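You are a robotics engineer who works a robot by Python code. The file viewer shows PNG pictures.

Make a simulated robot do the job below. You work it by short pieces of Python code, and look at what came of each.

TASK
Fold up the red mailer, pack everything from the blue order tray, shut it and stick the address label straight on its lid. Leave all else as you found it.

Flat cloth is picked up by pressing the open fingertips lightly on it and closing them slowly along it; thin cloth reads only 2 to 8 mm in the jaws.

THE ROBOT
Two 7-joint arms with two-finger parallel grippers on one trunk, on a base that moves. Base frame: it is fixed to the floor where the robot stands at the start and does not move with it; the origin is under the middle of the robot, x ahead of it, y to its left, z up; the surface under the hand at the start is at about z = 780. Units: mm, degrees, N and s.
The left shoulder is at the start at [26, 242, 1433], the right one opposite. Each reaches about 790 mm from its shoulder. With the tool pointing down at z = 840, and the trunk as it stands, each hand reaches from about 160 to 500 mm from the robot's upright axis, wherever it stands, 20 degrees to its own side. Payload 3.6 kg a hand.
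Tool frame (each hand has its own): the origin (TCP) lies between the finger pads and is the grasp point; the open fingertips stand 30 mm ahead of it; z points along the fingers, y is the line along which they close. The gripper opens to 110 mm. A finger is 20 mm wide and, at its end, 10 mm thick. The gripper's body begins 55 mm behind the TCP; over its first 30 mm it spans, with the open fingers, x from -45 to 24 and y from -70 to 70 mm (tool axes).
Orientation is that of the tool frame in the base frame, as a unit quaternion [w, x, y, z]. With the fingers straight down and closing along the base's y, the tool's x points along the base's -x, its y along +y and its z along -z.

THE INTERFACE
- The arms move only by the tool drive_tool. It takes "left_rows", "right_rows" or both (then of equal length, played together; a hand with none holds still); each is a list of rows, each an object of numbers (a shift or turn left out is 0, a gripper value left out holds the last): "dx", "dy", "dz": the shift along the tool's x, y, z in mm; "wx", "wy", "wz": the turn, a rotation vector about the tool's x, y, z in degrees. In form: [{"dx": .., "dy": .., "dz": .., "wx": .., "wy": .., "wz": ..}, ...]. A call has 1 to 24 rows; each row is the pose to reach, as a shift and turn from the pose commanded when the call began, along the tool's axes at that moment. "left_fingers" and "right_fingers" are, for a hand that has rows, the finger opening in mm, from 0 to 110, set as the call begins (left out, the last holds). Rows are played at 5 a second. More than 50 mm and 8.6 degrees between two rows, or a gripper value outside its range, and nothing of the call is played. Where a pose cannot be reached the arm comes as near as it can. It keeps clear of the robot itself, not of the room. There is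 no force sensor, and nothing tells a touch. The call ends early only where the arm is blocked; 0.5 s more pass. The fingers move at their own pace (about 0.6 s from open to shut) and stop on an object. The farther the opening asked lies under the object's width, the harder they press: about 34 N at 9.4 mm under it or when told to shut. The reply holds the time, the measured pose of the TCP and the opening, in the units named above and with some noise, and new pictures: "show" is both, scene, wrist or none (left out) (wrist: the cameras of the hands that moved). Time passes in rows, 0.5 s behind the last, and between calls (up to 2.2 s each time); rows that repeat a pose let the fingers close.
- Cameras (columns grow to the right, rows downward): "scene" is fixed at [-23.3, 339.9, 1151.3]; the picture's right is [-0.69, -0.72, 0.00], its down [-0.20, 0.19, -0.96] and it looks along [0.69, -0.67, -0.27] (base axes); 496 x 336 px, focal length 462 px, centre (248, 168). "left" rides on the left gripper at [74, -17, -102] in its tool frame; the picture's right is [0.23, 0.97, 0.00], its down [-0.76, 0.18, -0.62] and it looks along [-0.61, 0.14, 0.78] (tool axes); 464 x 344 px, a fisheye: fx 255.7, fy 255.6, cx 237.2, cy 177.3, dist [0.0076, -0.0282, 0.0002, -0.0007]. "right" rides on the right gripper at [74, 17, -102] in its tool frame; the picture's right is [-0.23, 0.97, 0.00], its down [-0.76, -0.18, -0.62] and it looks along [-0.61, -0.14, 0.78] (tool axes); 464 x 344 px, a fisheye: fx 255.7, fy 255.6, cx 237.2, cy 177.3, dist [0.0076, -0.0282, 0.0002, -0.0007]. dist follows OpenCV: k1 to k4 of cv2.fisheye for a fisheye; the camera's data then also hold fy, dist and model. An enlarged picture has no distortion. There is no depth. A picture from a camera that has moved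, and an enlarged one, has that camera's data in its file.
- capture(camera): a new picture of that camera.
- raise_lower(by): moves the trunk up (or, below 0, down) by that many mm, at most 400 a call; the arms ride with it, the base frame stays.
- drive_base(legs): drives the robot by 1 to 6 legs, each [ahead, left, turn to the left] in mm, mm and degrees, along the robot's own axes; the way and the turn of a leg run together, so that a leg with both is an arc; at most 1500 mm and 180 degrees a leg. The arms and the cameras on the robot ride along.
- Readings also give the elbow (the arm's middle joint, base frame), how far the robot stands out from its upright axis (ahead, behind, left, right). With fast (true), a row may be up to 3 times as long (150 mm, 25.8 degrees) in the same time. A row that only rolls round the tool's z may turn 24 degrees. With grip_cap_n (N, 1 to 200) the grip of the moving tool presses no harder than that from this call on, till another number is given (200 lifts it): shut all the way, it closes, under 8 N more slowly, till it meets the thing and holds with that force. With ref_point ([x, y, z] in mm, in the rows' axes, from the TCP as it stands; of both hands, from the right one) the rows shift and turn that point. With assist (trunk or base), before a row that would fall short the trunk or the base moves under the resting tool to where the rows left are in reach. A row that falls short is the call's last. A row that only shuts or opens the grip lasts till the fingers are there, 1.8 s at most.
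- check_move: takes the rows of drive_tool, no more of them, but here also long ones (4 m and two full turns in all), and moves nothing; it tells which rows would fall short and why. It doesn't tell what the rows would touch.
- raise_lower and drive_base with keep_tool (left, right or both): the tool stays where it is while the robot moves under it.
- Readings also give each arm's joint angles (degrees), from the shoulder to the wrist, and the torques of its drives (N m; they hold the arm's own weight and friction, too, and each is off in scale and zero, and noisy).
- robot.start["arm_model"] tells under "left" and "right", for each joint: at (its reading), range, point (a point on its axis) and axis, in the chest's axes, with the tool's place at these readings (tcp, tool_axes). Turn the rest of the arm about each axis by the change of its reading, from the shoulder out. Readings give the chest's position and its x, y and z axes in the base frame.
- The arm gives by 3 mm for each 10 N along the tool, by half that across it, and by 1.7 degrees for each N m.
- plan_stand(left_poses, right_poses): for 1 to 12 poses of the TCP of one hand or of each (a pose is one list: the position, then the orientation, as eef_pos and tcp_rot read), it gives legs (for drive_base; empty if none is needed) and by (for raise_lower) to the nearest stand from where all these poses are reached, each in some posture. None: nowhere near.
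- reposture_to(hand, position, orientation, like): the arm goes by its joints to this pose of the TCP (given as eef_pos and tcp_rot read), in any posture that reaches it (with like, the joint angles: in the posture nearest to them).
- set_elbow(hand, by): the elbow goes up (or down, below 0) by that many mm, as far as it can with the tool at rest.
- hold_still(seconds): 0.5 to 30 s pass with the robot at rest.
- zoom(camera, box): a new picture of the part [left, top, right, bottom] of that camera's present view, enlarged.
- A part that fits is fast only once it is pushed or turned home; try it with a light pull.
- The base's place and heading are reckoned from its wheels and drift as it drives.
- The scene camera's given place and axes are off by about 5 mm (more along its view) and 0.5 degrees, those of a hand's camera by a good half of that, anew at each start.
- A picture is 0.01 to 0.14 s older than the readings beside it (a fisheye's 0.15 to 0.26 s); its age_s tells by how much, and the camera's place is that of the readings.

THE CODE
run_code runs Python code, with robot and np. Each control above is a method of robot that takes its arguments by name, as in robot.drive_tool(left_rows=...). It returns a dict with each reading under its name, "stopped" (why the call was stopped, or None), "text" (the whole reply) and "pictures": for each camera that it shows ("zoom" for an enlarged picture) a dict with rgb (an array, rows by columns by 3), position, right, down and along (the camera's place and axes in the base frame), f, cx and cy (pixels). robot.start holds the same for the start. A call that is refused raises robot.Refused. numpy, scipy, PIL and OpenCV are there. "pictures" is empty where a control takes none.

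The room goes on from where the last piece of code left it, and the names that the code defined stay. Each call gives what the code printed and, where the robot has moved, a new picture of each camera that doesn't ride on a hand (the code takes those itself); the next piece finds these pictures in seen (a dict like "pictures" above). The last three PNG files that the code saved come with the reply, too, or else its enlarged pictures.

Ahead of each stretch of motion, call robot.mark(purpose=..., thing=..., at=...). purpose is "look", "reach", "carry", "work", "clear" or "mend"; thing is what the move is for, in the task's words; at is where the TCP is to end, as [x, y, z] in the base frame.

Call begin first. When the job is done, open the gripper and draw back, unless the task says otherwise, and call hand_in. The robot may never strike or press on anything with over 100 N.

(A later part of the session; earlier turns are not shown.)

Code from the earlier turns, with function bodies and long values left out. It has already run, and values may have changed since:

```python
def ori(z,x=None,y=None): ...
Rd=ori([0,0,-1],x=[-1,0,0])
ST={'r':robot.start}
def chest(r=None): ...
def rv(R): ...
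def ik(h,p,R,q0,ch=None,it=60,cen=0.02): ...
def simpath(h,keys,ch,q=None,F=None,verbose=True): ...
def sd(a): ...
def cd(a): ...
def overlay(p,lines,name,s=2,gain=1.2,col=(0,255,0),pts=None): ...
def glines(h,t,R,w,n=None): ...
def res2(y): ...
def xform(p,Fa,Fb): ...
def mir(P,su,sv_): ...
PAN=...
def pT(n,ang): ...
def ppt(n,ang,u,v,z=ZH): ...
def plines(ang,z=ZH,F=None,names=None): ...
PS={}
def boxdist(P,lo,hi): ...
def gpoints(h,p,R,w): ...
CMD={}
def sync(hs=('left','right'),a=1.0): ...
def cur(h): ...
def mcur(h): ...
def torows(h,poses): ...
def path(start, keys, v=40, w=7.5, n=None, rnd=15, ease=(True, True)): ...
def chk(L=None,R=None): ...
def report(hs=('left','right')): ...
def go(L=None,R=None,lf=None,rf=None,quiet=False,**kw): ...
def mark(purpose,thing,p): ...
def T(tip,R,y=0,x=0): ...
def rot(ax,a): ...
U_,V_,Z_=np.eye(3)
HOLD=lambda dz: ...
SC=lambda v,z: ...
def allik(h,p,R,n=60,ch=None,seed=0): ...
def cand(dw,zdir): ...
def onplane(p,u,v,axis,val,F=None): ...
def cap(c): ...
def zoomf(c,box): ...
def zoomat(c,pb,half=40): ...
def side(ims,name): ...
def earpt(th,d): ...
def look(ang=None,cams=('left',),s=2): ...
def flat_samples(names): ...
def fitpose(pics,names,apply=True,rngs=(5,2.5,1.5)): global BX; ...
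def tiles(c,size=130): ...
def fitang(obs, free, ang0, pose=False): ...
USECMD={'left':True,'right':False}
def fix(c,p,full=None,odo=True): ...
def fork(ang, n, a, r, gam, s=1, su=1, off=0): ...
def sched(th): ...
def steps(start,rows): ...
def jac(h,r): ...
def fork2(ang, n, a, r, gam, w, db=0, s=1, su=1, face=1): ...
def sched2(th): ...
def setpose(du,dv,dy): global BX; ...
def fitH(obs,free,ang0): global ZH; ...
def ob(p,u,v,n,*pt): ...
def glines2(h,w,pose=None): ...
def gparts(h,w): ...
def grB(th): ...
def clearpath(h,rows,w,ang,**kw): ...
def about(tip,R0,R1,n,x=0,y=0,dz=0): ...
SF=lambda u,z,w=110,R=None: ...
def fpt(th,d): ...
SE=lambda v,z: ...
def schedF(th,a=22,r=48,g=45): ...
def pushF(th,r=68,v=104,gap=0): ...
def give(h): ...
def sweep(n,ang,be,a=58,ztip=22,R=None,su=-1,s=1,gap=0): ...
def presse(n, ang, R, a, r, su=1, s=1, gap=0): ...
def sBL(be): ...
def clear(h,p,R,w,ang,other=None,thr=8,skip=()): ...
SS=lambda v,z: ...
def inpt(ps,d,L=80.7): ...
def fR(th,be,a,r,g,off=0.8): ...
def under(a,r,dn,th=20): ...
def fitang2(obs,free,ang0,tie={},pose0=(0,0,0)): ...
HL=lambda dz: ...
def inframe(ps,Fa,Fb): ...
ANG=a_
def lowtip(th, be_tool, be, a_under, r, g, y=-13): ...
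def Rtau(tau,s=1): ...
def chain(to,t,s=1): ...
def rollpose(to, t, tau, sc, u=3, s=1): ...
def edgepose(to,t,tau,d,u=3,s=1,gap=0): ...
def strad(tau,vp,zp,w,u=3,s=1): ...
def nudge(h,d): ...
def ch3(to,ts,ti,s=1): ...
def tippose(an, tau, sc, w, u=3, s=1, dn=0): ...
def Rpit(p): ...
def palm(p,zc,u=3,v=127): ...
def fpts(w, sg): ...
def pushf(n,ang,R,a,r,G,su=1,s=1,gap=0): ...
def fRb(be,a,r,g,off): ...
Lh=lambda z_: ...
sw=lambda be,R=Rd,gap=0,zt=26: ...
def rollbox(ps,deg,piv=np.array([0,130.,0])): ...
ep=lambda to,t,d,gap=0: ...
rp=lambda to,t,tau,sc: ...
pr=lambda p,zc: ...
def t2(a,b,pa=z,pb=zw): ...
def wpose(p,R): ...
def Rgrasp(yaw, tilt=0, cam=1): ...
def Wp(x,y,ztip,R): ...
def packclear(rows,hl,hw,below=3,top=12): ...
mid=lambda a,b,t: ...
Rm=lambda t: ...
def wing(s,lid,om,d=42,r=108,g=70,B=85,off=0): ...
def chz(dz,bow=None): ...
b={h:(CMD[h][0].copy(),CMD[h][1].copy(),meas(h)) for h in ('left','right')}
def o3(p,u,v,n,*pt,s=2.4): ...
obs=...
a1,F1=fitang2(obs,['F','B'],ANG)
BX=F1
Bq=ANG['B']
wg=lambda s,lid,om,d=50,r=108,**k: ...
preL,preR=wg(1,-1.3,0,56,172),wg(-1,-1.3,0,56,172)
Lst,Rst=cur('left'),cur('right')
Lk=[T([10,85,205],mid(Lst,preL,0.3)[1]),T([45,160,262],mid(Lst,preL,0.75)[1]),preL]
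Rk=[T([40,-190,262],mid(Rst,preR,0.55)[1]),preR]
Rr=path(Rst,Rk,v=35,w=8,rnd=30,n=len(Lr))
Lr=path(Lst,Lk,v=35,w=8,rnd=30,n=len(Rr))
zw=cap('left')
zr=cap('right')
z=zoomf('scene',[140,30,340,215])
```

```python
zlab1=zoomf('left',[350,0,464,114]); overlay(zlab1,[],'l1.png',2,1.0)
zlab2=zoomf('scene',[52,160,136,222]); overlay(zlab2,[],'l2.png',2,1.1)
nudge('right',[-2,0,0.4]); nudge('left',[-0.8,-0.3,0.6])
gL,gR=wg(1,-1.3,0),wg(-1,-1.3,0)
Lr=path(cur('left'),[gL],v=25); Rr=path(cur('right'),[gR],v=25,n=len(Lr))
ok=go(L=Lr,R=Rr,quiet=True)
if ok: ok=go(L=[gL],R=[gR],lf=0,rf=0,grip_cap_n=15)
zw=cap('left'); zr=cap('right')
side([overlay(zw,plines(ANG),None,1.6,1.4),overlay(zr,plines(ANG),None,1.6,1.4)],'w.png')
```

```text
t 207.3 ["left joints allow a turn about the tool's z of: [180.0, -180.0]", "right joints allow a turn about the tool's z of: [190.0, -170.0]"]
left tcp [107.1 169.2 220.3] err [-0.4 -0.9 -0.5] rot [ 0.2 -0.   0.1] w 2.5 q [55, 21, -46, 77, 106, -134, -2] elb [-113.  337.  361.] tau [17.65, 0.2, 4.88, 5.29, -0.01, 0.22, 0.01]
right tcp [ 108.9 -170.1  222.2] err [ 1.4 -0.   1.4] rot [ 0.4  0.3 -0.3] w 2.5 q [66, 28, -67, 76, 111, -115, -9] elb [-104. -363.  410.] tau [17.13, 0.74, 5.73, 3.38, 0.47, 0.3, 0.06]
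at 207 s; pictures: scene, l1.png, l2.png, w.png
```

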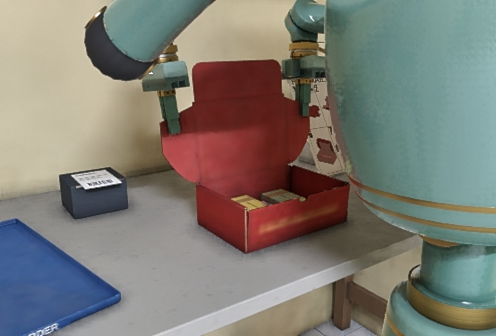

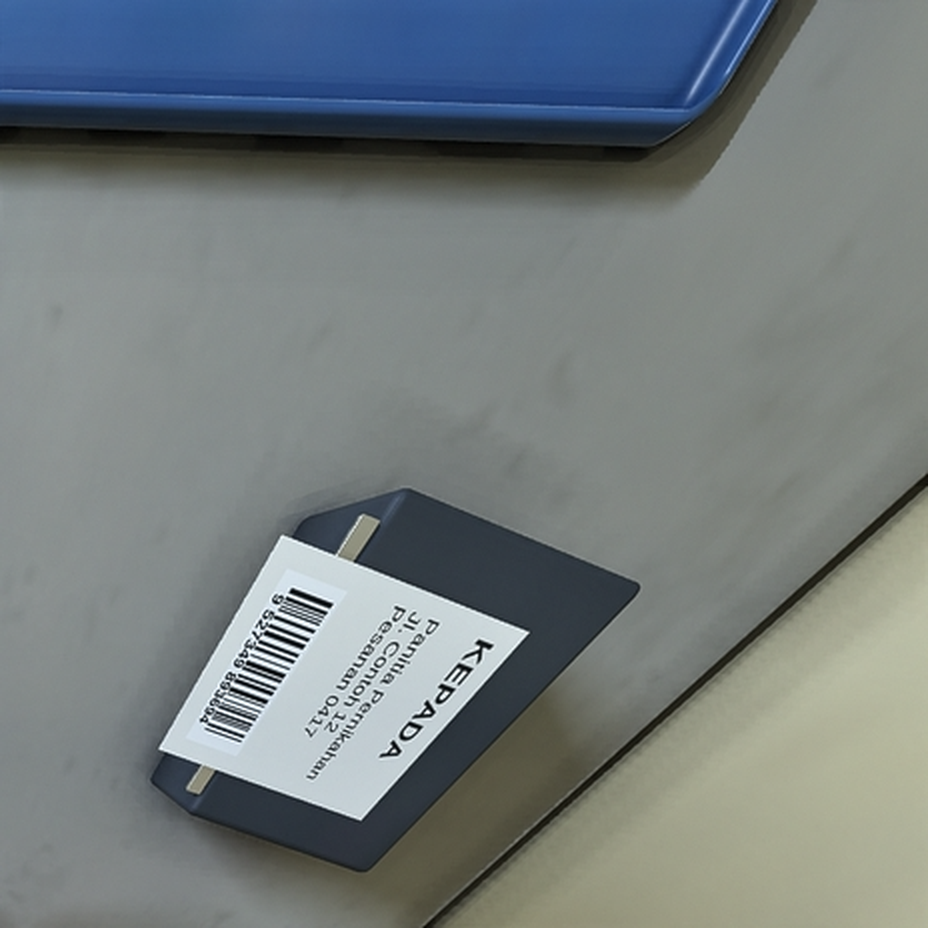

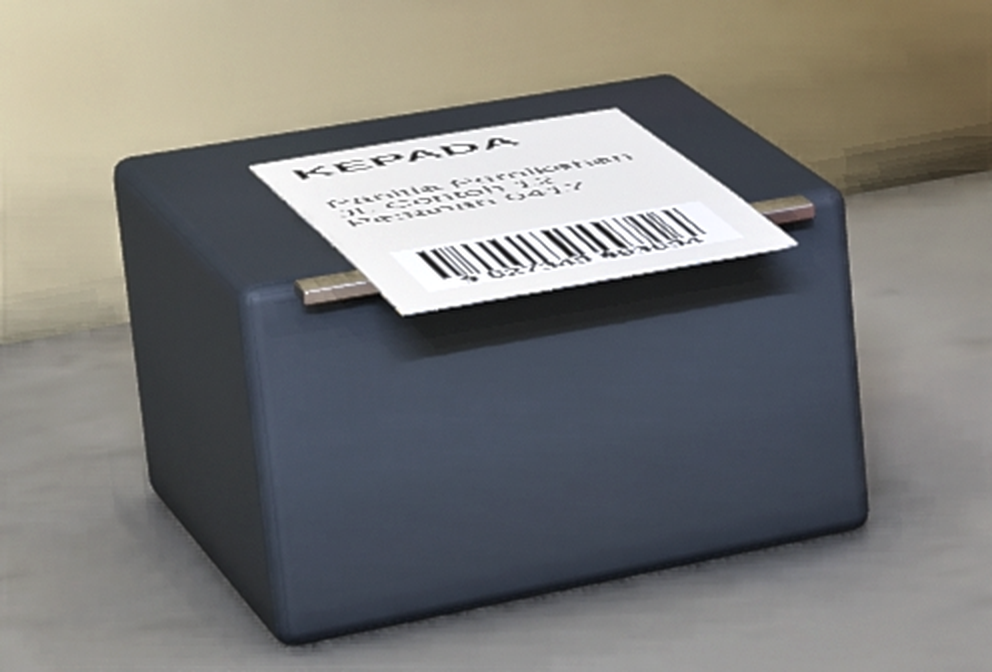

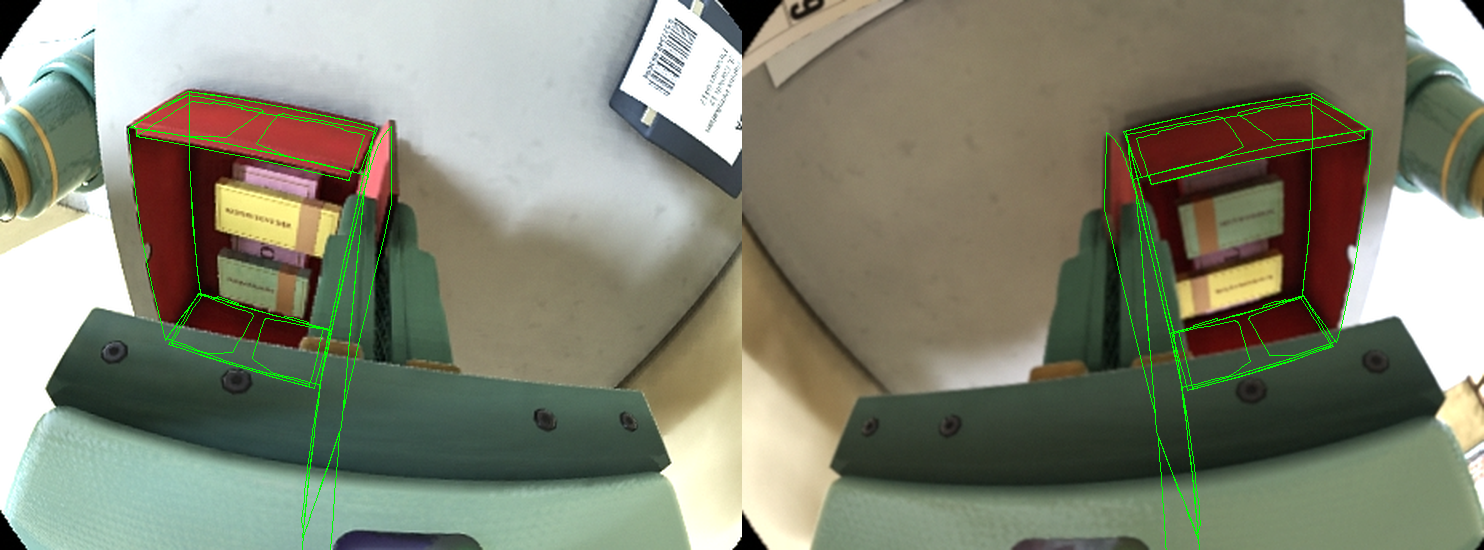

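```python
def prof(n): 
    q=np.ones(n); q[0]=q[-1]=.4; q[1]=q[-2]=.75; return np.cumsum(q)/q.sum()
oms=93*prof(14)
Lr=[wg(1,-1.3,o_) for o_ in oms]; Rr=[wg(-1,-1.3,o_) for o_ in oms]; print(steps(gL,Lr))
for o_,l_,r_ in list(zip(oms,Lr,Rr))[::3]+[(oms[-1],Lr[-1],Rr[-1])]:
    c=clear('left',*l_,3,dict(ANG,wL=o_,wR=o_),other=('right',*r_,3),thr=8,skip=('wL',))
    if c: print(o_,c)
c=chk(Lr,Rr)
if 'every row' in c['text']:
    mark('work','lid wings of the red mailer',Lr[-1][0])
    ok=go(L=Lr,R=Rr)
    ANG.update(wL=93,wR=93)
    zw=cap('left'); zr=cap('right')
    side([overlay(zw,plines(ANG),None,2,1.4),overlay(zr,plines(ANG),None,2,1.4)],'w.png')
    z=zoomf('scene',[160,50,360,260]); overlay(z,plines(ANG),'s.png',2.4,1.3)
```

```text
(np.float64(6.9382014149445945), np.float64(7.560975609756112))
every row is in reach
t 210.6 ["left joints allow a turn about the tool's z of: [290.0, -70.0]", "right joints allow a turn about the tool's z of: [70.0, -290.0]"]
left tcp [ 54.5 114.2 226.4] err [-0.8 -0.5 -0.3] rot [0.3 0.2 0.2] w 2.5 q [61, 25, -66, 93, 106, -125, 108] elb [-103.  350.  382.] tau [15.74, -0.84, 6.16, 3.86, -0.18, 0.32, -0.06]
right tcp [  56.2 -114.8  227.4] err [ 0.9 -0.1  0.7] rot [ 0.1  0.  -0.2] w 2.5 q [74, 28, -84, 93, 108, -108, 102] elb [ -92. -357.  439.] tau [16.99, 0.91, 6.85, 2.29, -0.17, 0.16, 0.1]
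at 211 s; pictures: scene, w.png, s.png
```

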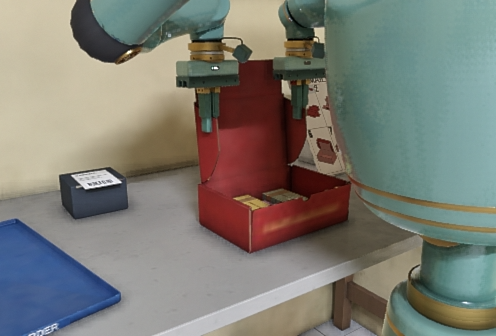

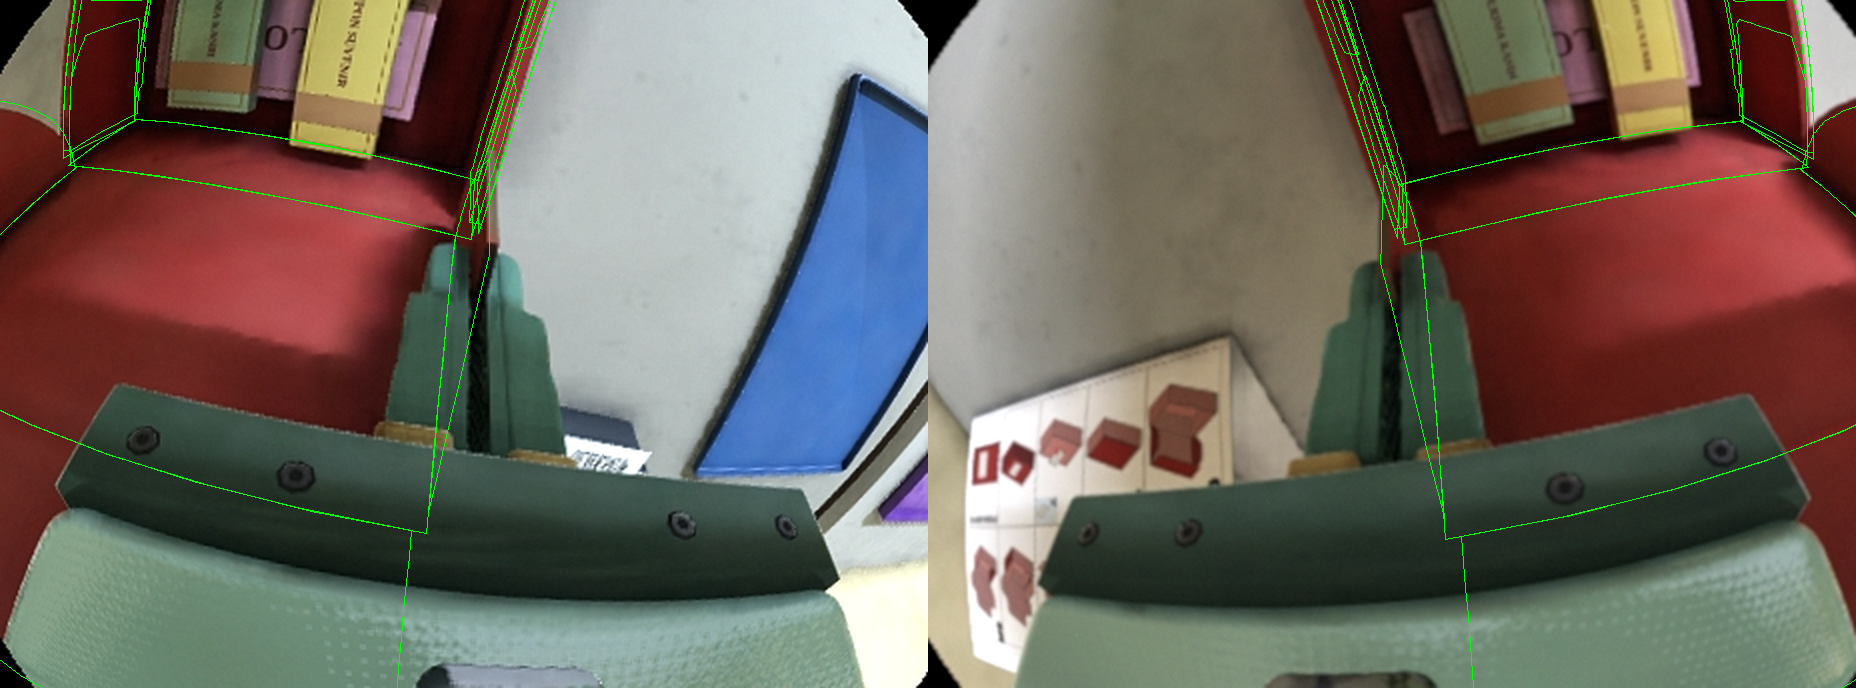

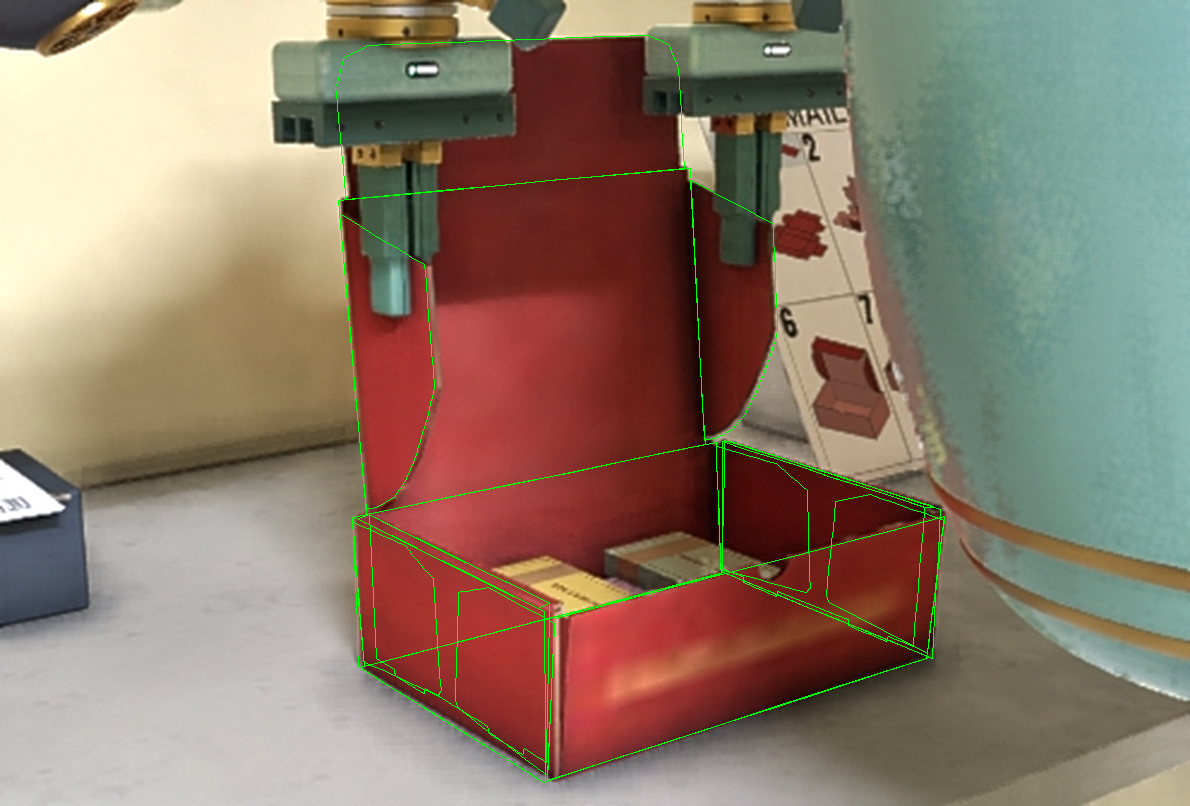

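```python
lids=-1.3+(54+1.3)*prof(10)
Lr=[wg(1,l_,93) for l_ in lids]; Rr=[wg(-1,l_,93) for l_ in lids]; print(steps(cur('left'),Lr))
for l_,a_,b_ in list(zip(lids,Lr,Rr))[5:]:
    c=clear('left',*a_,24,dict(ANG,lid=l_),other=('right',*b_,3),thr=12,skip=('wL',))
    if c: print(round(l_),c)
c=chk(Lr,Rr)
if 'every row' in c['text']:
    mark('work','lid of the red mailer',Lr[-1][0])
    ok=go(L=Lr,R=Rr)
    ANG.update(lid=54)
    zw=cap('left'); zr=cap('right')
    side([overlay(zw,plines(ANG),None,2,1.4),overlay(zr,plines(ANG),None,2,1.4)],'w.png')
    z=zoomf('scene',[170,100,360,260]); overlay(z,plines(ANG),'s.png',2.4,1.3)
```

```text
(np.float64(17.149089993186433), np.float64(6.6626506024096495))
33 {('plug', 'flap'): 10.9}
40 {('plug', 'flap'): 10.9}
46 {('plug', 'flap'): 10.9}
51 {('plug', 'flap'): 10.9}
54 {('plug', 'flap'): 10.9}
every row is in reach
t 213.0 ["left joints allow a turn about the tool's z of: [360.0, -120.0]", "right joints allow a turn about the tool's z of: [120.0, -360.0]"]
left tcp [-46.8 112.6 136.2] err [-0.4 -2.2  1.3] rot [ 0.4 -1.1 -0. ] w 2.5 q [32, 35, -89, 120, 7, -104, 127] elb [-225.  396.  293.] tau [4.21, 0.82, 1.51, 4.37, 0.8, 0.53, 0.03]
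right tcp [ -45.3 -114.   136.9] err [1.1 0.8 2. ] rot [ 0.3 -0.5  0. ] w 2.5 q [47, 34, -105, 120, 16, -108, 141] elb [-181. -391.  326.] tau [10.31, 0.45, 5.07, 5.57, -0.98, -0.73, 0.04]
at 213 s; pictures: scene, w.png, s.png
```

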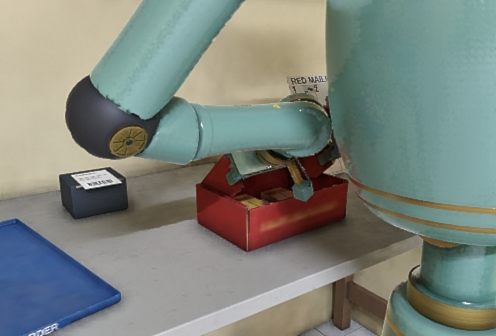

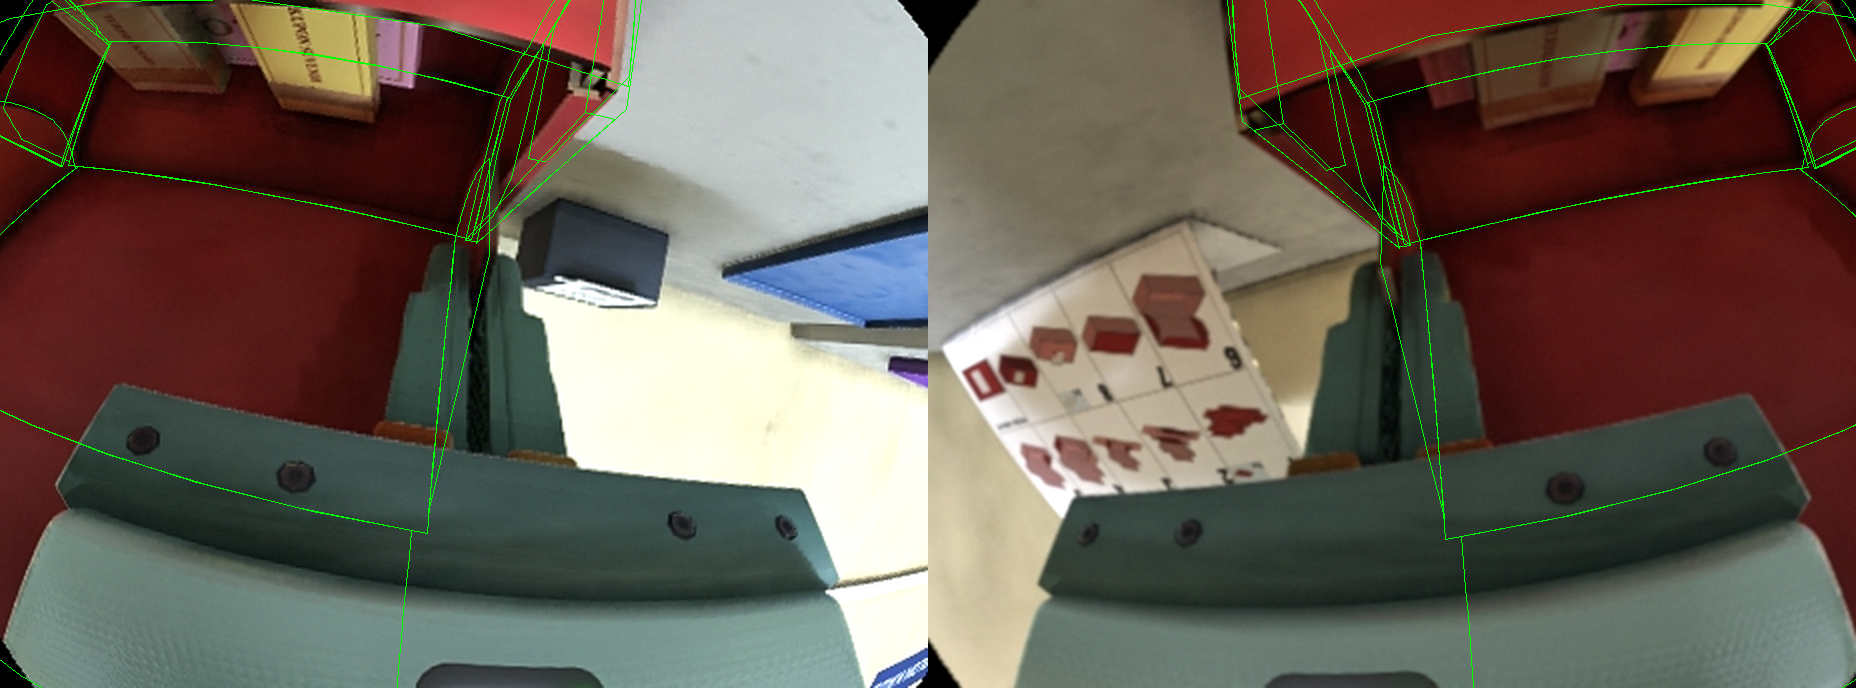

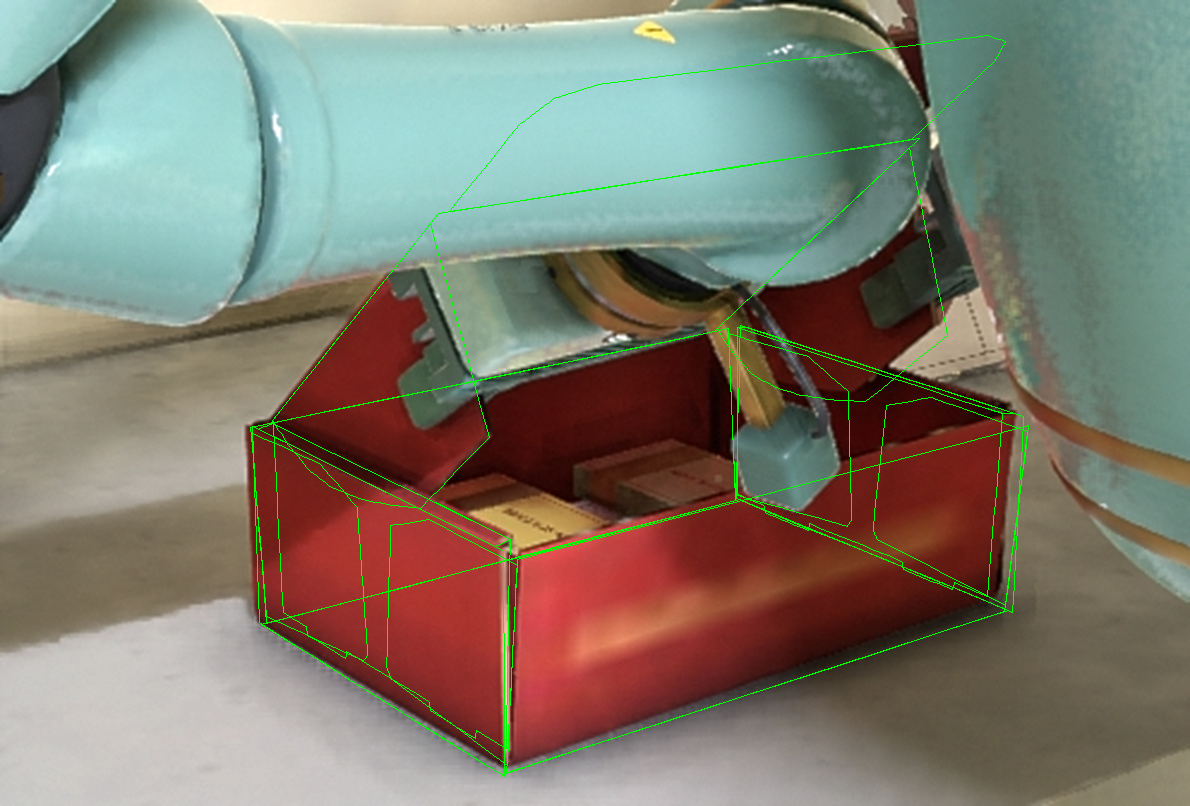

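```python
Lst,Rst=cur('left'),cur('right')
def off(ps,s):
    tip=ps[0]+ps[1]@[0,0,30]; R1=rot(Z_,-s*10)@ps[1]
    return [T(tip+[-46,0,3],R1),T(tip+[-52,s*40,8],rot(Z_,-s*22)@ps[1])]
Rbs=rot(V_,5)@Rd
back=T([106,25,60],Rbs)
Lk=off(Lst,1)+[T([-45,215,128],rot(V_,-28)@Rtau(16)),T([85,215,130],rot(V_,-4)@Rtau(12)),T([128,90,108],Rbs),T([116,25,78],Rbs),(back[0]+[5,0,0],Rbs)]
def Rcr(pi): return rot(V_,-pi)@ori(-Z_,x=-V_)
print(Rcr(0).round(2))
def cradle(lid,gam,pi,w=62,sc=51,v=-30,gap=0):
    an=dict(ANG,lid=lid,flap=gam); R=Rcr(pi); Rp,tp=pT('flap',an); nn=Rp@Z_
    sg=1 if R[0,1]<0 else -1     # front finger
    c=Rp@np.array([333+sc,v,0.1-gap])+tp; p=c-R@np.array([0,sg*w/2,30])
    G=np.array([(0,sg*w/2,30),(0,sg*(w/2+7),30),(0,sg*(w/2+10),27)])
    return (p-nn*((G@R.T+p-c)@nn).max(),R)
hovF=cradle(50,0,0,gap=16)
Rk=off(Rst,-1)+[T([-62,-222,150],rot(Z_,28)@rot(V_,-30)@Rtau(6,-1)),T([-48,-205,245],rot(Z_,62)@rot(V_,-8)@Rd),T([-36,-110,262],rot(Z_,-4)@Rcr(0)),hovF]
Lr=path(Lst,Lk,v=40,w=8,rnd=26); Rr=path(Rst,Rk,v=40,w=8,rnd=26); print(len(Lr),len(Rr))
n=max(len(Lr),len(Rr)); Lr=path(Lst,Lk,v=40,w=8,rnd=26,n=n); Rr=path(Rst,Rk,v=40,w=8,rnd=26,n=n)
for lid in (54,47):
    print('lid',lid); clearpath('left',Lr,26,dict(ANG,lid=lid),thr=6); print('--'); clearpath('right',Rr,26,dict(ANG,lid=lid),thr=6)
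c=chk(Lr,Rr)
def armclear(h,rows,ang,thr=25,q=None,ch=None):
    q=np.array(q if q is not None else ST['r'][h+'_joint angles'],float); ch=ch or chest()
    for i,(p,R) in enumerate(rows):
        q,e,ea,P=ik(h,BX.w(p),BX.R@R,q,ch); A,B_=BX.l(P[3]),BX.l(P[5]); S=np.linspace(A,B_,14); best=(999,'')
        for n_ in PAN:
            Rp,tp=pT(n_,ang); d=np.linalg.norm((PS[n_]@Rp.T+tp)[:,None]-S[None],axis=2).min()-50
            if d<best[0]: best=(round(d),n_)
        if best[0]<thr: print(h,i,'forearm',best,A.round(),B_.round())
    return q
armclear('left',Lr,dict(ANG,lid=50)); armclear('right',Rr,dict(ANG,lid=50))
```

```text
[[ 0. -1.  0.]
 [-1.  0.  0.]
 [ 0.  0. -1.]]
18 18
lid 54
--
lid 47
--
14 [ -35. -108.  291.] {('f+', 'flap'): 4.8}
every row is in reach
at 213 s; pictures: scene
```

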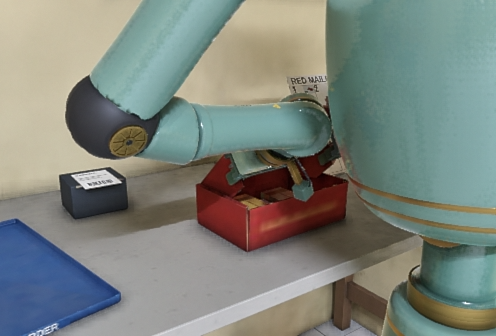

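```python
Lr1=path(Lst,Lk[:3],v=40,w=8,rnd=22); Rr1=path(Rst,Rk[:3],v=40,w=8,rnd=22); n=max(len(Lr1),len(Rr1))
Lr1=path(Lst,Lk[:3],v=40,w=8,rnd=22,n=n); Rr1=path(Rst,Rk[:3],v=40,w=8,rnd=22,n=n); print(n)
mark('clear','lid wings of the red mailer',Lr1[-1][0])
ok=go(L=Lr1,R=Rr1,lf=26,rf=26,grip_cap_n=200)
zw=cap('left'); zr=cap('right')
side([overlay(zw,plines(ANG),None,2,1.4),overlay(zr,plines(ANG),None,2,1.4)],'w.png')
z=zoomf('scene',[170,80,370,260]); overlay(z,plines(ANG),'s.png',2.4,1.3)
```

```text
9
t 215.2 ["left joints allow a turn about the tool's z of: [300.0, -80.0]", "right joints allow a turn about the tool's z of: [110.0, -260.0]"]
left tcp [-57.4 223.2 153.9] err [ 1.1 -0.1  0.4] rot [ 0.2 -0.3  0. ] w 25.6 q [64, 66, -108, 130, 33, -55, 103] elb [-229.  518.  450.] tau [8.15, 3.26, 4.35, 3.72, -0.48, 0.04, 0.05]
right tcp [ -72.9 -231.6  176.9] err [0.8 0.2 1.1] rot [0.4 0.1 0.1] w 25.3 q [86, 69, -128, 133, 38, -44, 75] elb [-236. -523.  492.] tau [9.44, 1.9, 4.23, 3.2, -0.22, 0.07, 0.06]
at 215 s; pictures: scene, w.png, s.png
```

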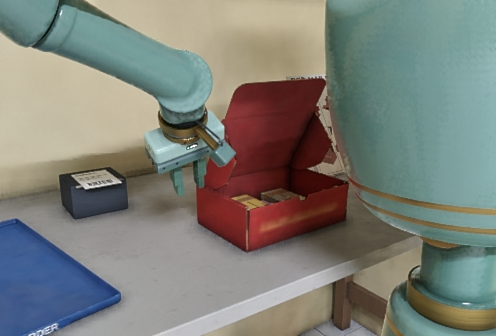

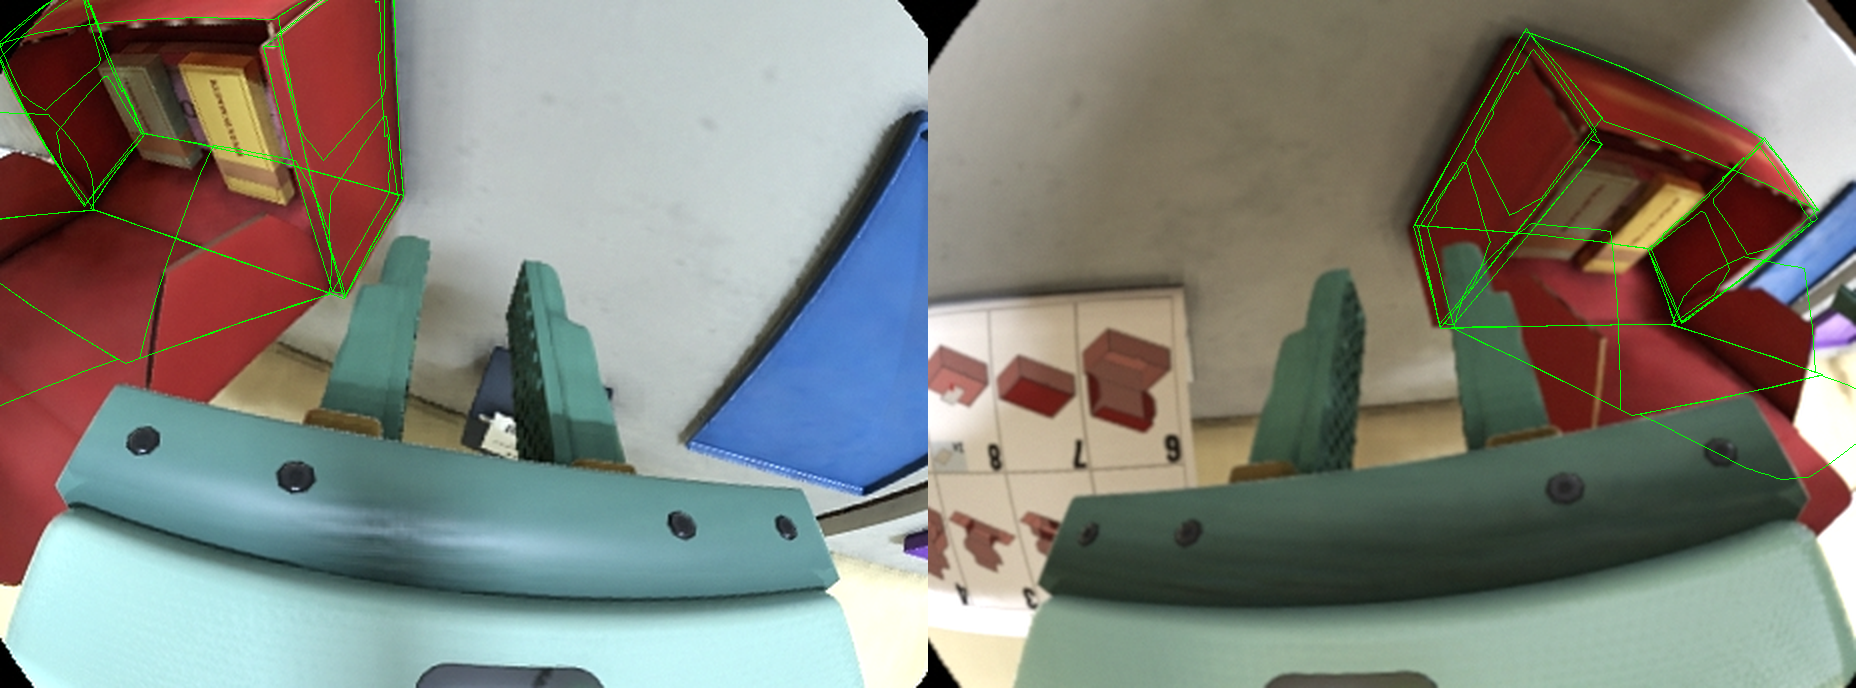

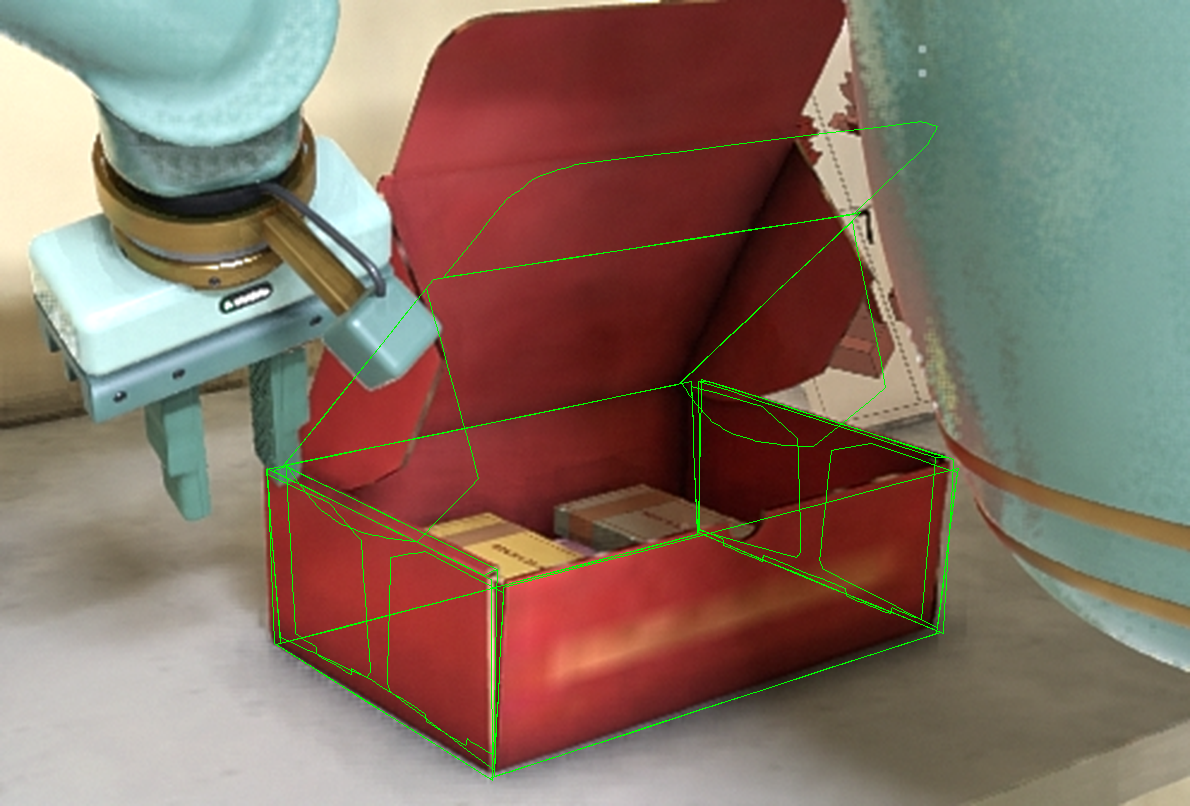

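```python
zc=zoomf('right',[0,130,140,250]); im=overlay(zc,[],None,2,1.0).rotate(180); im.save('c.png')
obs=[o3(z,383,178,'lid',333,117.5,1.5),o3(z,403,467,'wL',241,191.5,1.5),o3(z,440,356,'wL',301,191.5,1.5),o3(z,874,292,'wR',301,-191.5,1.5),o3(z,827,366,'wR',241,-191.5,1.5),o3(z,808,138,'lid',333,-117.5,1.5),
 o3(z,493,776,'oL',-86.7,128.6,1.5),o3(z,491,583,'oL',-86.7,213.2,1.5),o3(z,269,643,'oL',86.7,128.6,0.8),o3(z,503,587,'F',-167.3,126.3,1.5),o3(z,952,469,'F',-167.3,-126.3,1.5),o3(z,937,632,'F',-84.7,-126.3,0.8),o3(z,265,470,'B',167.3,126.3,1.0),
 ob(zw,266,214,'wL',241,191.5,1.5),ob(zw,165,270,'wL',301,191.5,1.5),ob(zr,1603-928,338,'wR',301,-191.5,1.5),ob(zr,1527-928,30,'F',-84.7,-126.3,0.5)]
a1,F1=fitang2(obs,['F','B','lid','wL','wR'],dict(ANG,lid=28,wL=88,wR=88))
overlay(z,plines(a1,F=F1),'s.png',2.4,1.3)
```

```text
{'F': 86.1, 'B': 85.0, 'lid': 36.3, 'wL': 89.5, 'wR': 85.0, 'du': 1.0, 'dv': -0.2, 'dyaw': 0.2} res [2.7 1.  4.  4.1 5.4 3.9 1.2 1.8 1.6 0.8 1.7 0.4 0.6 1.3 0.9 1.1 1.7]
at 215 s; pictures: c.png, s.png
```

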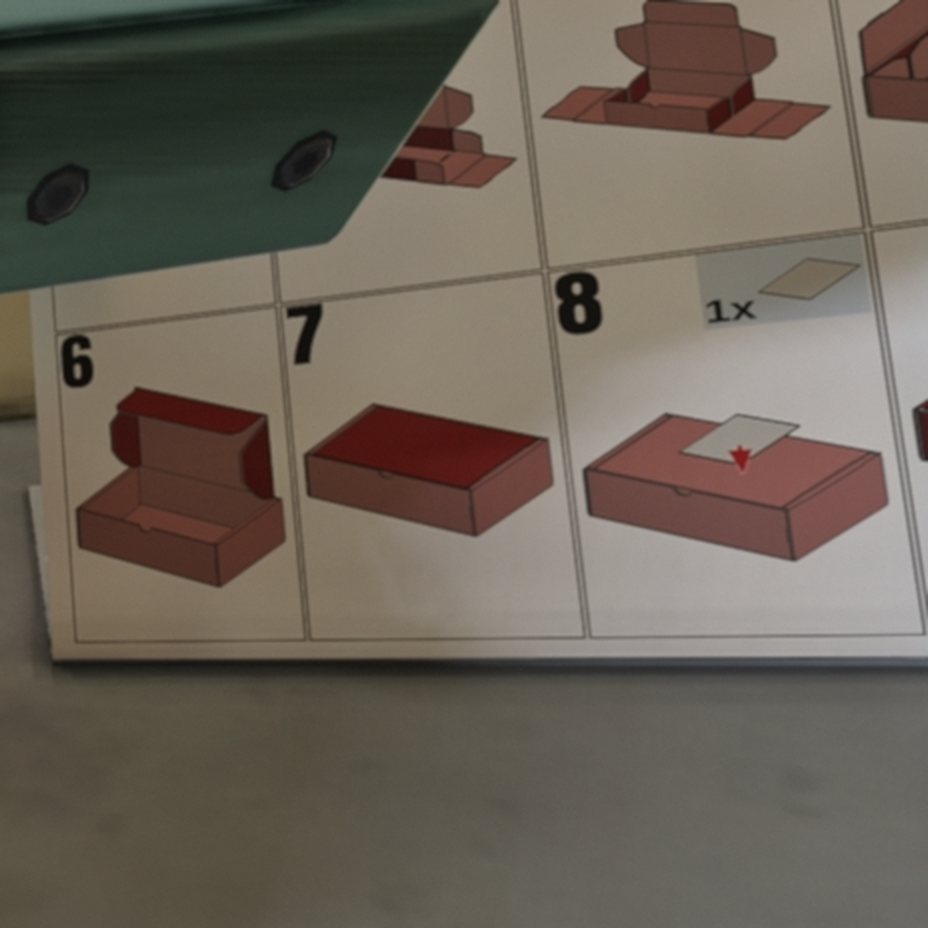

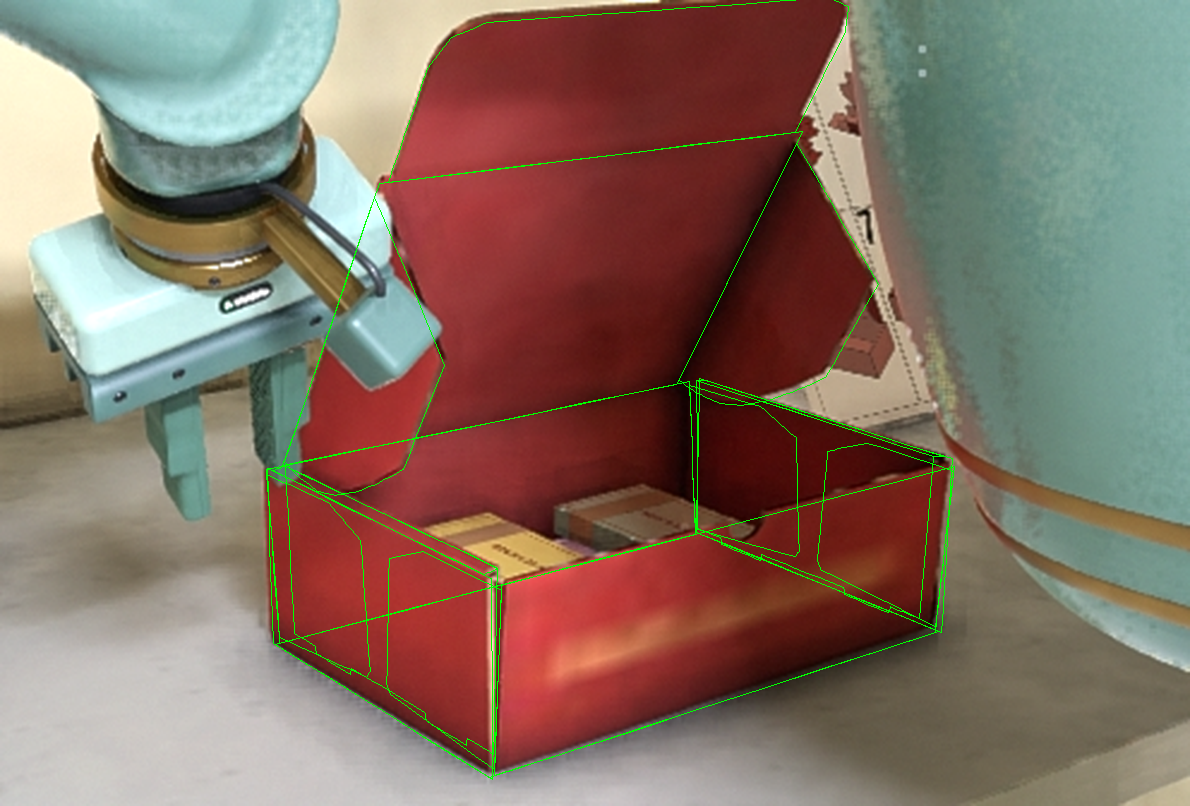

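```python
BX=F1; ANG.update(a1); ANG.update(wL=88,wR=88); Bq=ANG['B']
def flapg(s,lid,gam,cam=1,g=15,sc=38,vt=93,out=0,offn=0):
    # grip on the flap's side edge; finger centre crosses |v|=118 at sc from the crease; cam=+1: camera on the flap's tip side
    an=dict(ANG,lid=lid,flap=gam); Rp,tp=pT('flap',an); es=Rp@U_; ev=np.array([0,s,0.])
    zt=-(cd(g)*ev-sd(g)*es); R=ori(zt,x=cam*(cd(g)*es+sd(g)*ev))
    c=Rp@np.array([333+sc,s*118,1.5-offn])+tp
    return T(c+zt*((118-vt)/cd(g)-out),R)
for s,h in ((-1,'right'),):
  for cam,g in ((1,18),(-1,10)):
    print(h,cam,g)
    ks=[('pre',*flapg(s,36,0,cam,g,out=40)),('grip',*flapg(s,36,0,cam,g))]+[(f'{l_},{g_}',*flapg(s,l_,g_,cam,g)) for l_,g_ in ((40,30),(46,60),(54,96),(64,96),(73.5,96))]
    _=simpath(h,ks,chest())
    for (nm,p,R),(l_,g_) in zip(ks,((36,0),(36,0),(40,30),(46,60),(54,96),(64,96),(73.5,96))): print(nm,clear(h,p,R,2.8,dict(ANG,lid=l_,flap=g_),thr=12,skip=('flap',)))
```

```text
right 1 18
pre          err  14.2 [  18.   11.    3.   71.  163. -137.  110.] elbow [-259. -299.  243.] wrist [  24. -341.  196.]
grip         err   0.1 [  16.    6.    3.   77.  159. -131.  110.] elbow [-269. -273.  235.] wrist [  18. -302.  207.]
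40,30        err   0.2 [  16.   14.   -6.   78.  160. -131.   73.] elbow [-271. -307.  240.] wrist [  17. -302.  210.]
46,60        err   0.1 [  14.   18.  -11.   82.  150. -126.   33.] elbow [-282. -327.  242.] wrist [   5. -302.  213.]
54,96        err   0.0 [   9.   18.   -9.   87.  132. -115.  -16.] elbow [-308. -328.  236.] wrist [ -21. -302.  210.]
64,96        err   0.0 [   6.   17.   -8.   87.  127. -111.  -31.] elbow [-326. -324.  232.] wrist [ -41. -302.  189.]
73.5,96      err   0.0 [   3.   15.   -7.   85.  122. -107.  -46.] elbow [-339. -316.  228.] wrist [ -56. -302.  166.]
pre {}
grip {}
40,30 {}
46,60 {}
54,96 {('f-', 'wR'): -3.0}
64,96 {('f-', 'wR'): -3.0}
73.5,96 {('f+', 'F'): 8.7, ('f-', 'oR'): 8.6, ('f+', 'sR'): 10.2, ('f-', 'sR'): 6.3, ('f+', 'iR'): 10.3, ('f-', 'iR'): 6.3, ('f-', 'wR'): -3.0}
right -1 10
pre          err   0.0 [ 49.  51. -81.  80. -26.  84.  -2.] elbow [-209. -461.  379.] wrist [   8. -349.  223.]
grip         err   0.0 [ 48.  48. -80.  85. -25.  75.   2.] elbow [-205. -452.  370.] wrist [   4. -310.  229.]
40,30        err   0.0 [ 42.  48. -74.  86. -36.  77. -27.] elbow [-219. -452.  357.] wrist [  -7. -310.  221.]
46,60        err   0.0 [ 36.  48. -68.  86. -46.  74. -58.] elbow [-235. -451.  343.] wrist [ -21. -310.  208.]
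54,96        err   0.0 [ 29.  46. -61.  85. -55.  69. -97.] elbow [-254. -444.  324.] wrist [ -36. -310.  189.]
64,96        err   0.0 [  24.   44.  -59.   83.  -57.   68. -109.] elbow [-267. -437.  311.] wrist [ -52. -310.  165.]
73.5,96      err   0.0 [  21.   41.  -55.   80.  -60.   69. -121.] elbow [-278. -425.  296.] wrist [ -63. -310.  140.]
pre {}
grip {}
40,30 {}
46,60 {}
54,96 {('f+', 'wR'): -1.1}
64,96 {('f+', 'wR'): -1.1}
73.5,96 {('f+', 'eFR'): 11.9, ('f+', 'oR'): 7.8, ('f+', 'sR'): 5.9, ('f-', 'sR'): 10.4, ('f+', 'iR'): 6.0, ('f-', 'iR'): 10.4, ('f+', 'wR'): -1.1}
at 215 s; pictures: none, as the robot has not moved
```

```python
fg=lambda lid,gam,**k: flapg(-1,lid,gam,-1,10,42,97,**k)
Rst=cur('right'); l0=ANG['lid']
preF=fg(l0,0,out=38)
print(np.degrees(np.linalg.norm(rv(Rst[1].T@preF[1]))),preF[0].round())
Rk=[(Rst[0]*0.35+preF[0]*0.65+[0,-18,0],mid(Rst,preF,0.7)[1]),preF]
Rr=path(Rst,Rk,v=35,w=8,rnd=30); print(len(Rr))
clearpath('right',Rr,26,ANG,thr=12)
sch=[(l0,0),(38,20),(42,45),(49,72),(58,93),(65,97.5),(73,97.5)]
fold=[fg(*s_) for s_ in sch]
c=chk(R=Rr+fold)
q=np.array(ST['r']['right_joint angles'],float)
for ps in Rr+fold:
    q,e,ea,P=ik('right',BX.w(ps[0]),BX.R@ps[1],q,chest()); print(np.round(q),round(e,1),BX.l(P[3]).round())
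```

```text
104.3845726183966 [ -12. -164.  254.]
15
every row is in reach
[  72.   73. -112.  133.   40.  -44.   66.] 0.0 [-262. -527.  476.]
[  65.   75. -106.  132.   37.  -38.   58.] 0.0 [-277. -531.  471.]
[  60.   76. -101.  130.   33.  -28.   50.] 0.0 [-288. -534.  470.]
[ 57.  77. -99. 128.  30. -17.  42.] 0.0 [-295. -535.  470.]
[  57.   78. -100.  125.   28.   -5.   33.] 0.0 [-295. -535.  470.]
[  60.   77. -104.  121.   23.    6.   28.] 0.0 [-290. -534.  471.]
[  59.   76. -103.  117.   15.   17.   26.] 0.0 [-286. -532.  466.]
[  56.   74. -100.  112.    8.   27.   23.] 0.0 [-281. -529.  457.]
[ 53.  72. -96. 107.   2.  38.  19.] 0.0 [-275. -524.  447.]
[ 51.  69. -93. 102.  -4.  48.  15.] 0.0 [-266. -518.  436.]
[ 50.  65. -90.  97.  -9.  57.  11.] 0.0 [-254. -509.  423.]
[ 50.  61. -88.  92. -14.  65.   7.] 0.0 [-241. -497.  410.]
[ 50.  57. -86.  87. -19.  74.   2.] 0.0 [-225. -482.  397.]
[ 50.  53. -84.  83. -23.  80.  -1.] 0.0 [-215. -471.  388.]
[ 50.  52. -83.  81. -25.  83.  -3.] 0.0 [-209. -465.  384.]
[ 49.  50. -82.  86. -23.  75.   1.] 0.0 [-204. -456.  377.]
[ 46.  50. -78.  86. -30.  76. -18.] 0.0 [-213. -457.  369.]
[ 41.  49. -74.  87. -39.  76. -43.] 0.0 [-224. -456.  358.]
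[ 35.  49. -70.  86. -46.  72. -74.] 0.0 [-239. -453.  343.]
[  29.   47.  -65.   85.  -51.   68. -101.] 0.0 [-254. -446.  326.]
[  26.   45.  -62.   82.  -54.   67. -114.] 0.0 [-264. -440.  315.]
[  22.   42.  -59.   79.  -56.   68. -124.] 0.0 [-273. -429.  302.]
at 215 s; pictures: scene
```

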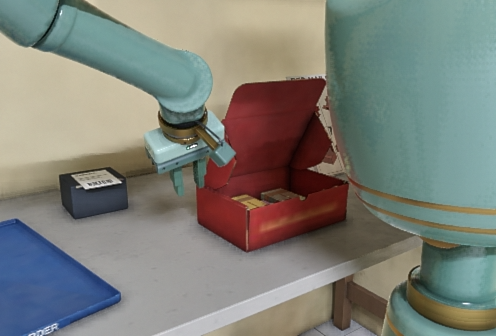

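```python
mark('reach','tuck flap of the red mailer',fg(l0,0)[0])
ok=go(R=Rr,rf=26)
zr=cap('right'); overlay(zr,plines(ANG),'r.png',2,1.4)
z=zoomf('scene',[190,50,370,230]); overlay(z,plines(ANG),'s.png',2.4,1.3)
```

```text
t 218.6 ["right joints allow a turn about the tool's z of: [210.0, -190.0]"]
left tcp [-57.9 222.6 153.6] err [ 0.8 -1.1  0.1] rot [ 0.3 -0.1  0.1] w 25.6 q [64, 66, -108, 130, 33, -55, 103] elb [-228.  519.  450.] tau [8.92, 3.36, 4.38, 3.44, -0.38, 0.12, -0.02]
right tcp [ -10.8 -163.6  254.8] err [1.  0.4 0.5] rot [0.4 0.  0. ] w 25.3 q [43, 50, -72, 81, -32, 84, 2] elb [-221. -461.  364.] tau [12.66, 5.62, 5.6, 3.09, 0.69, 0.68, 0.05]
at 219 s; pictures: scene, r.png, s.png
```

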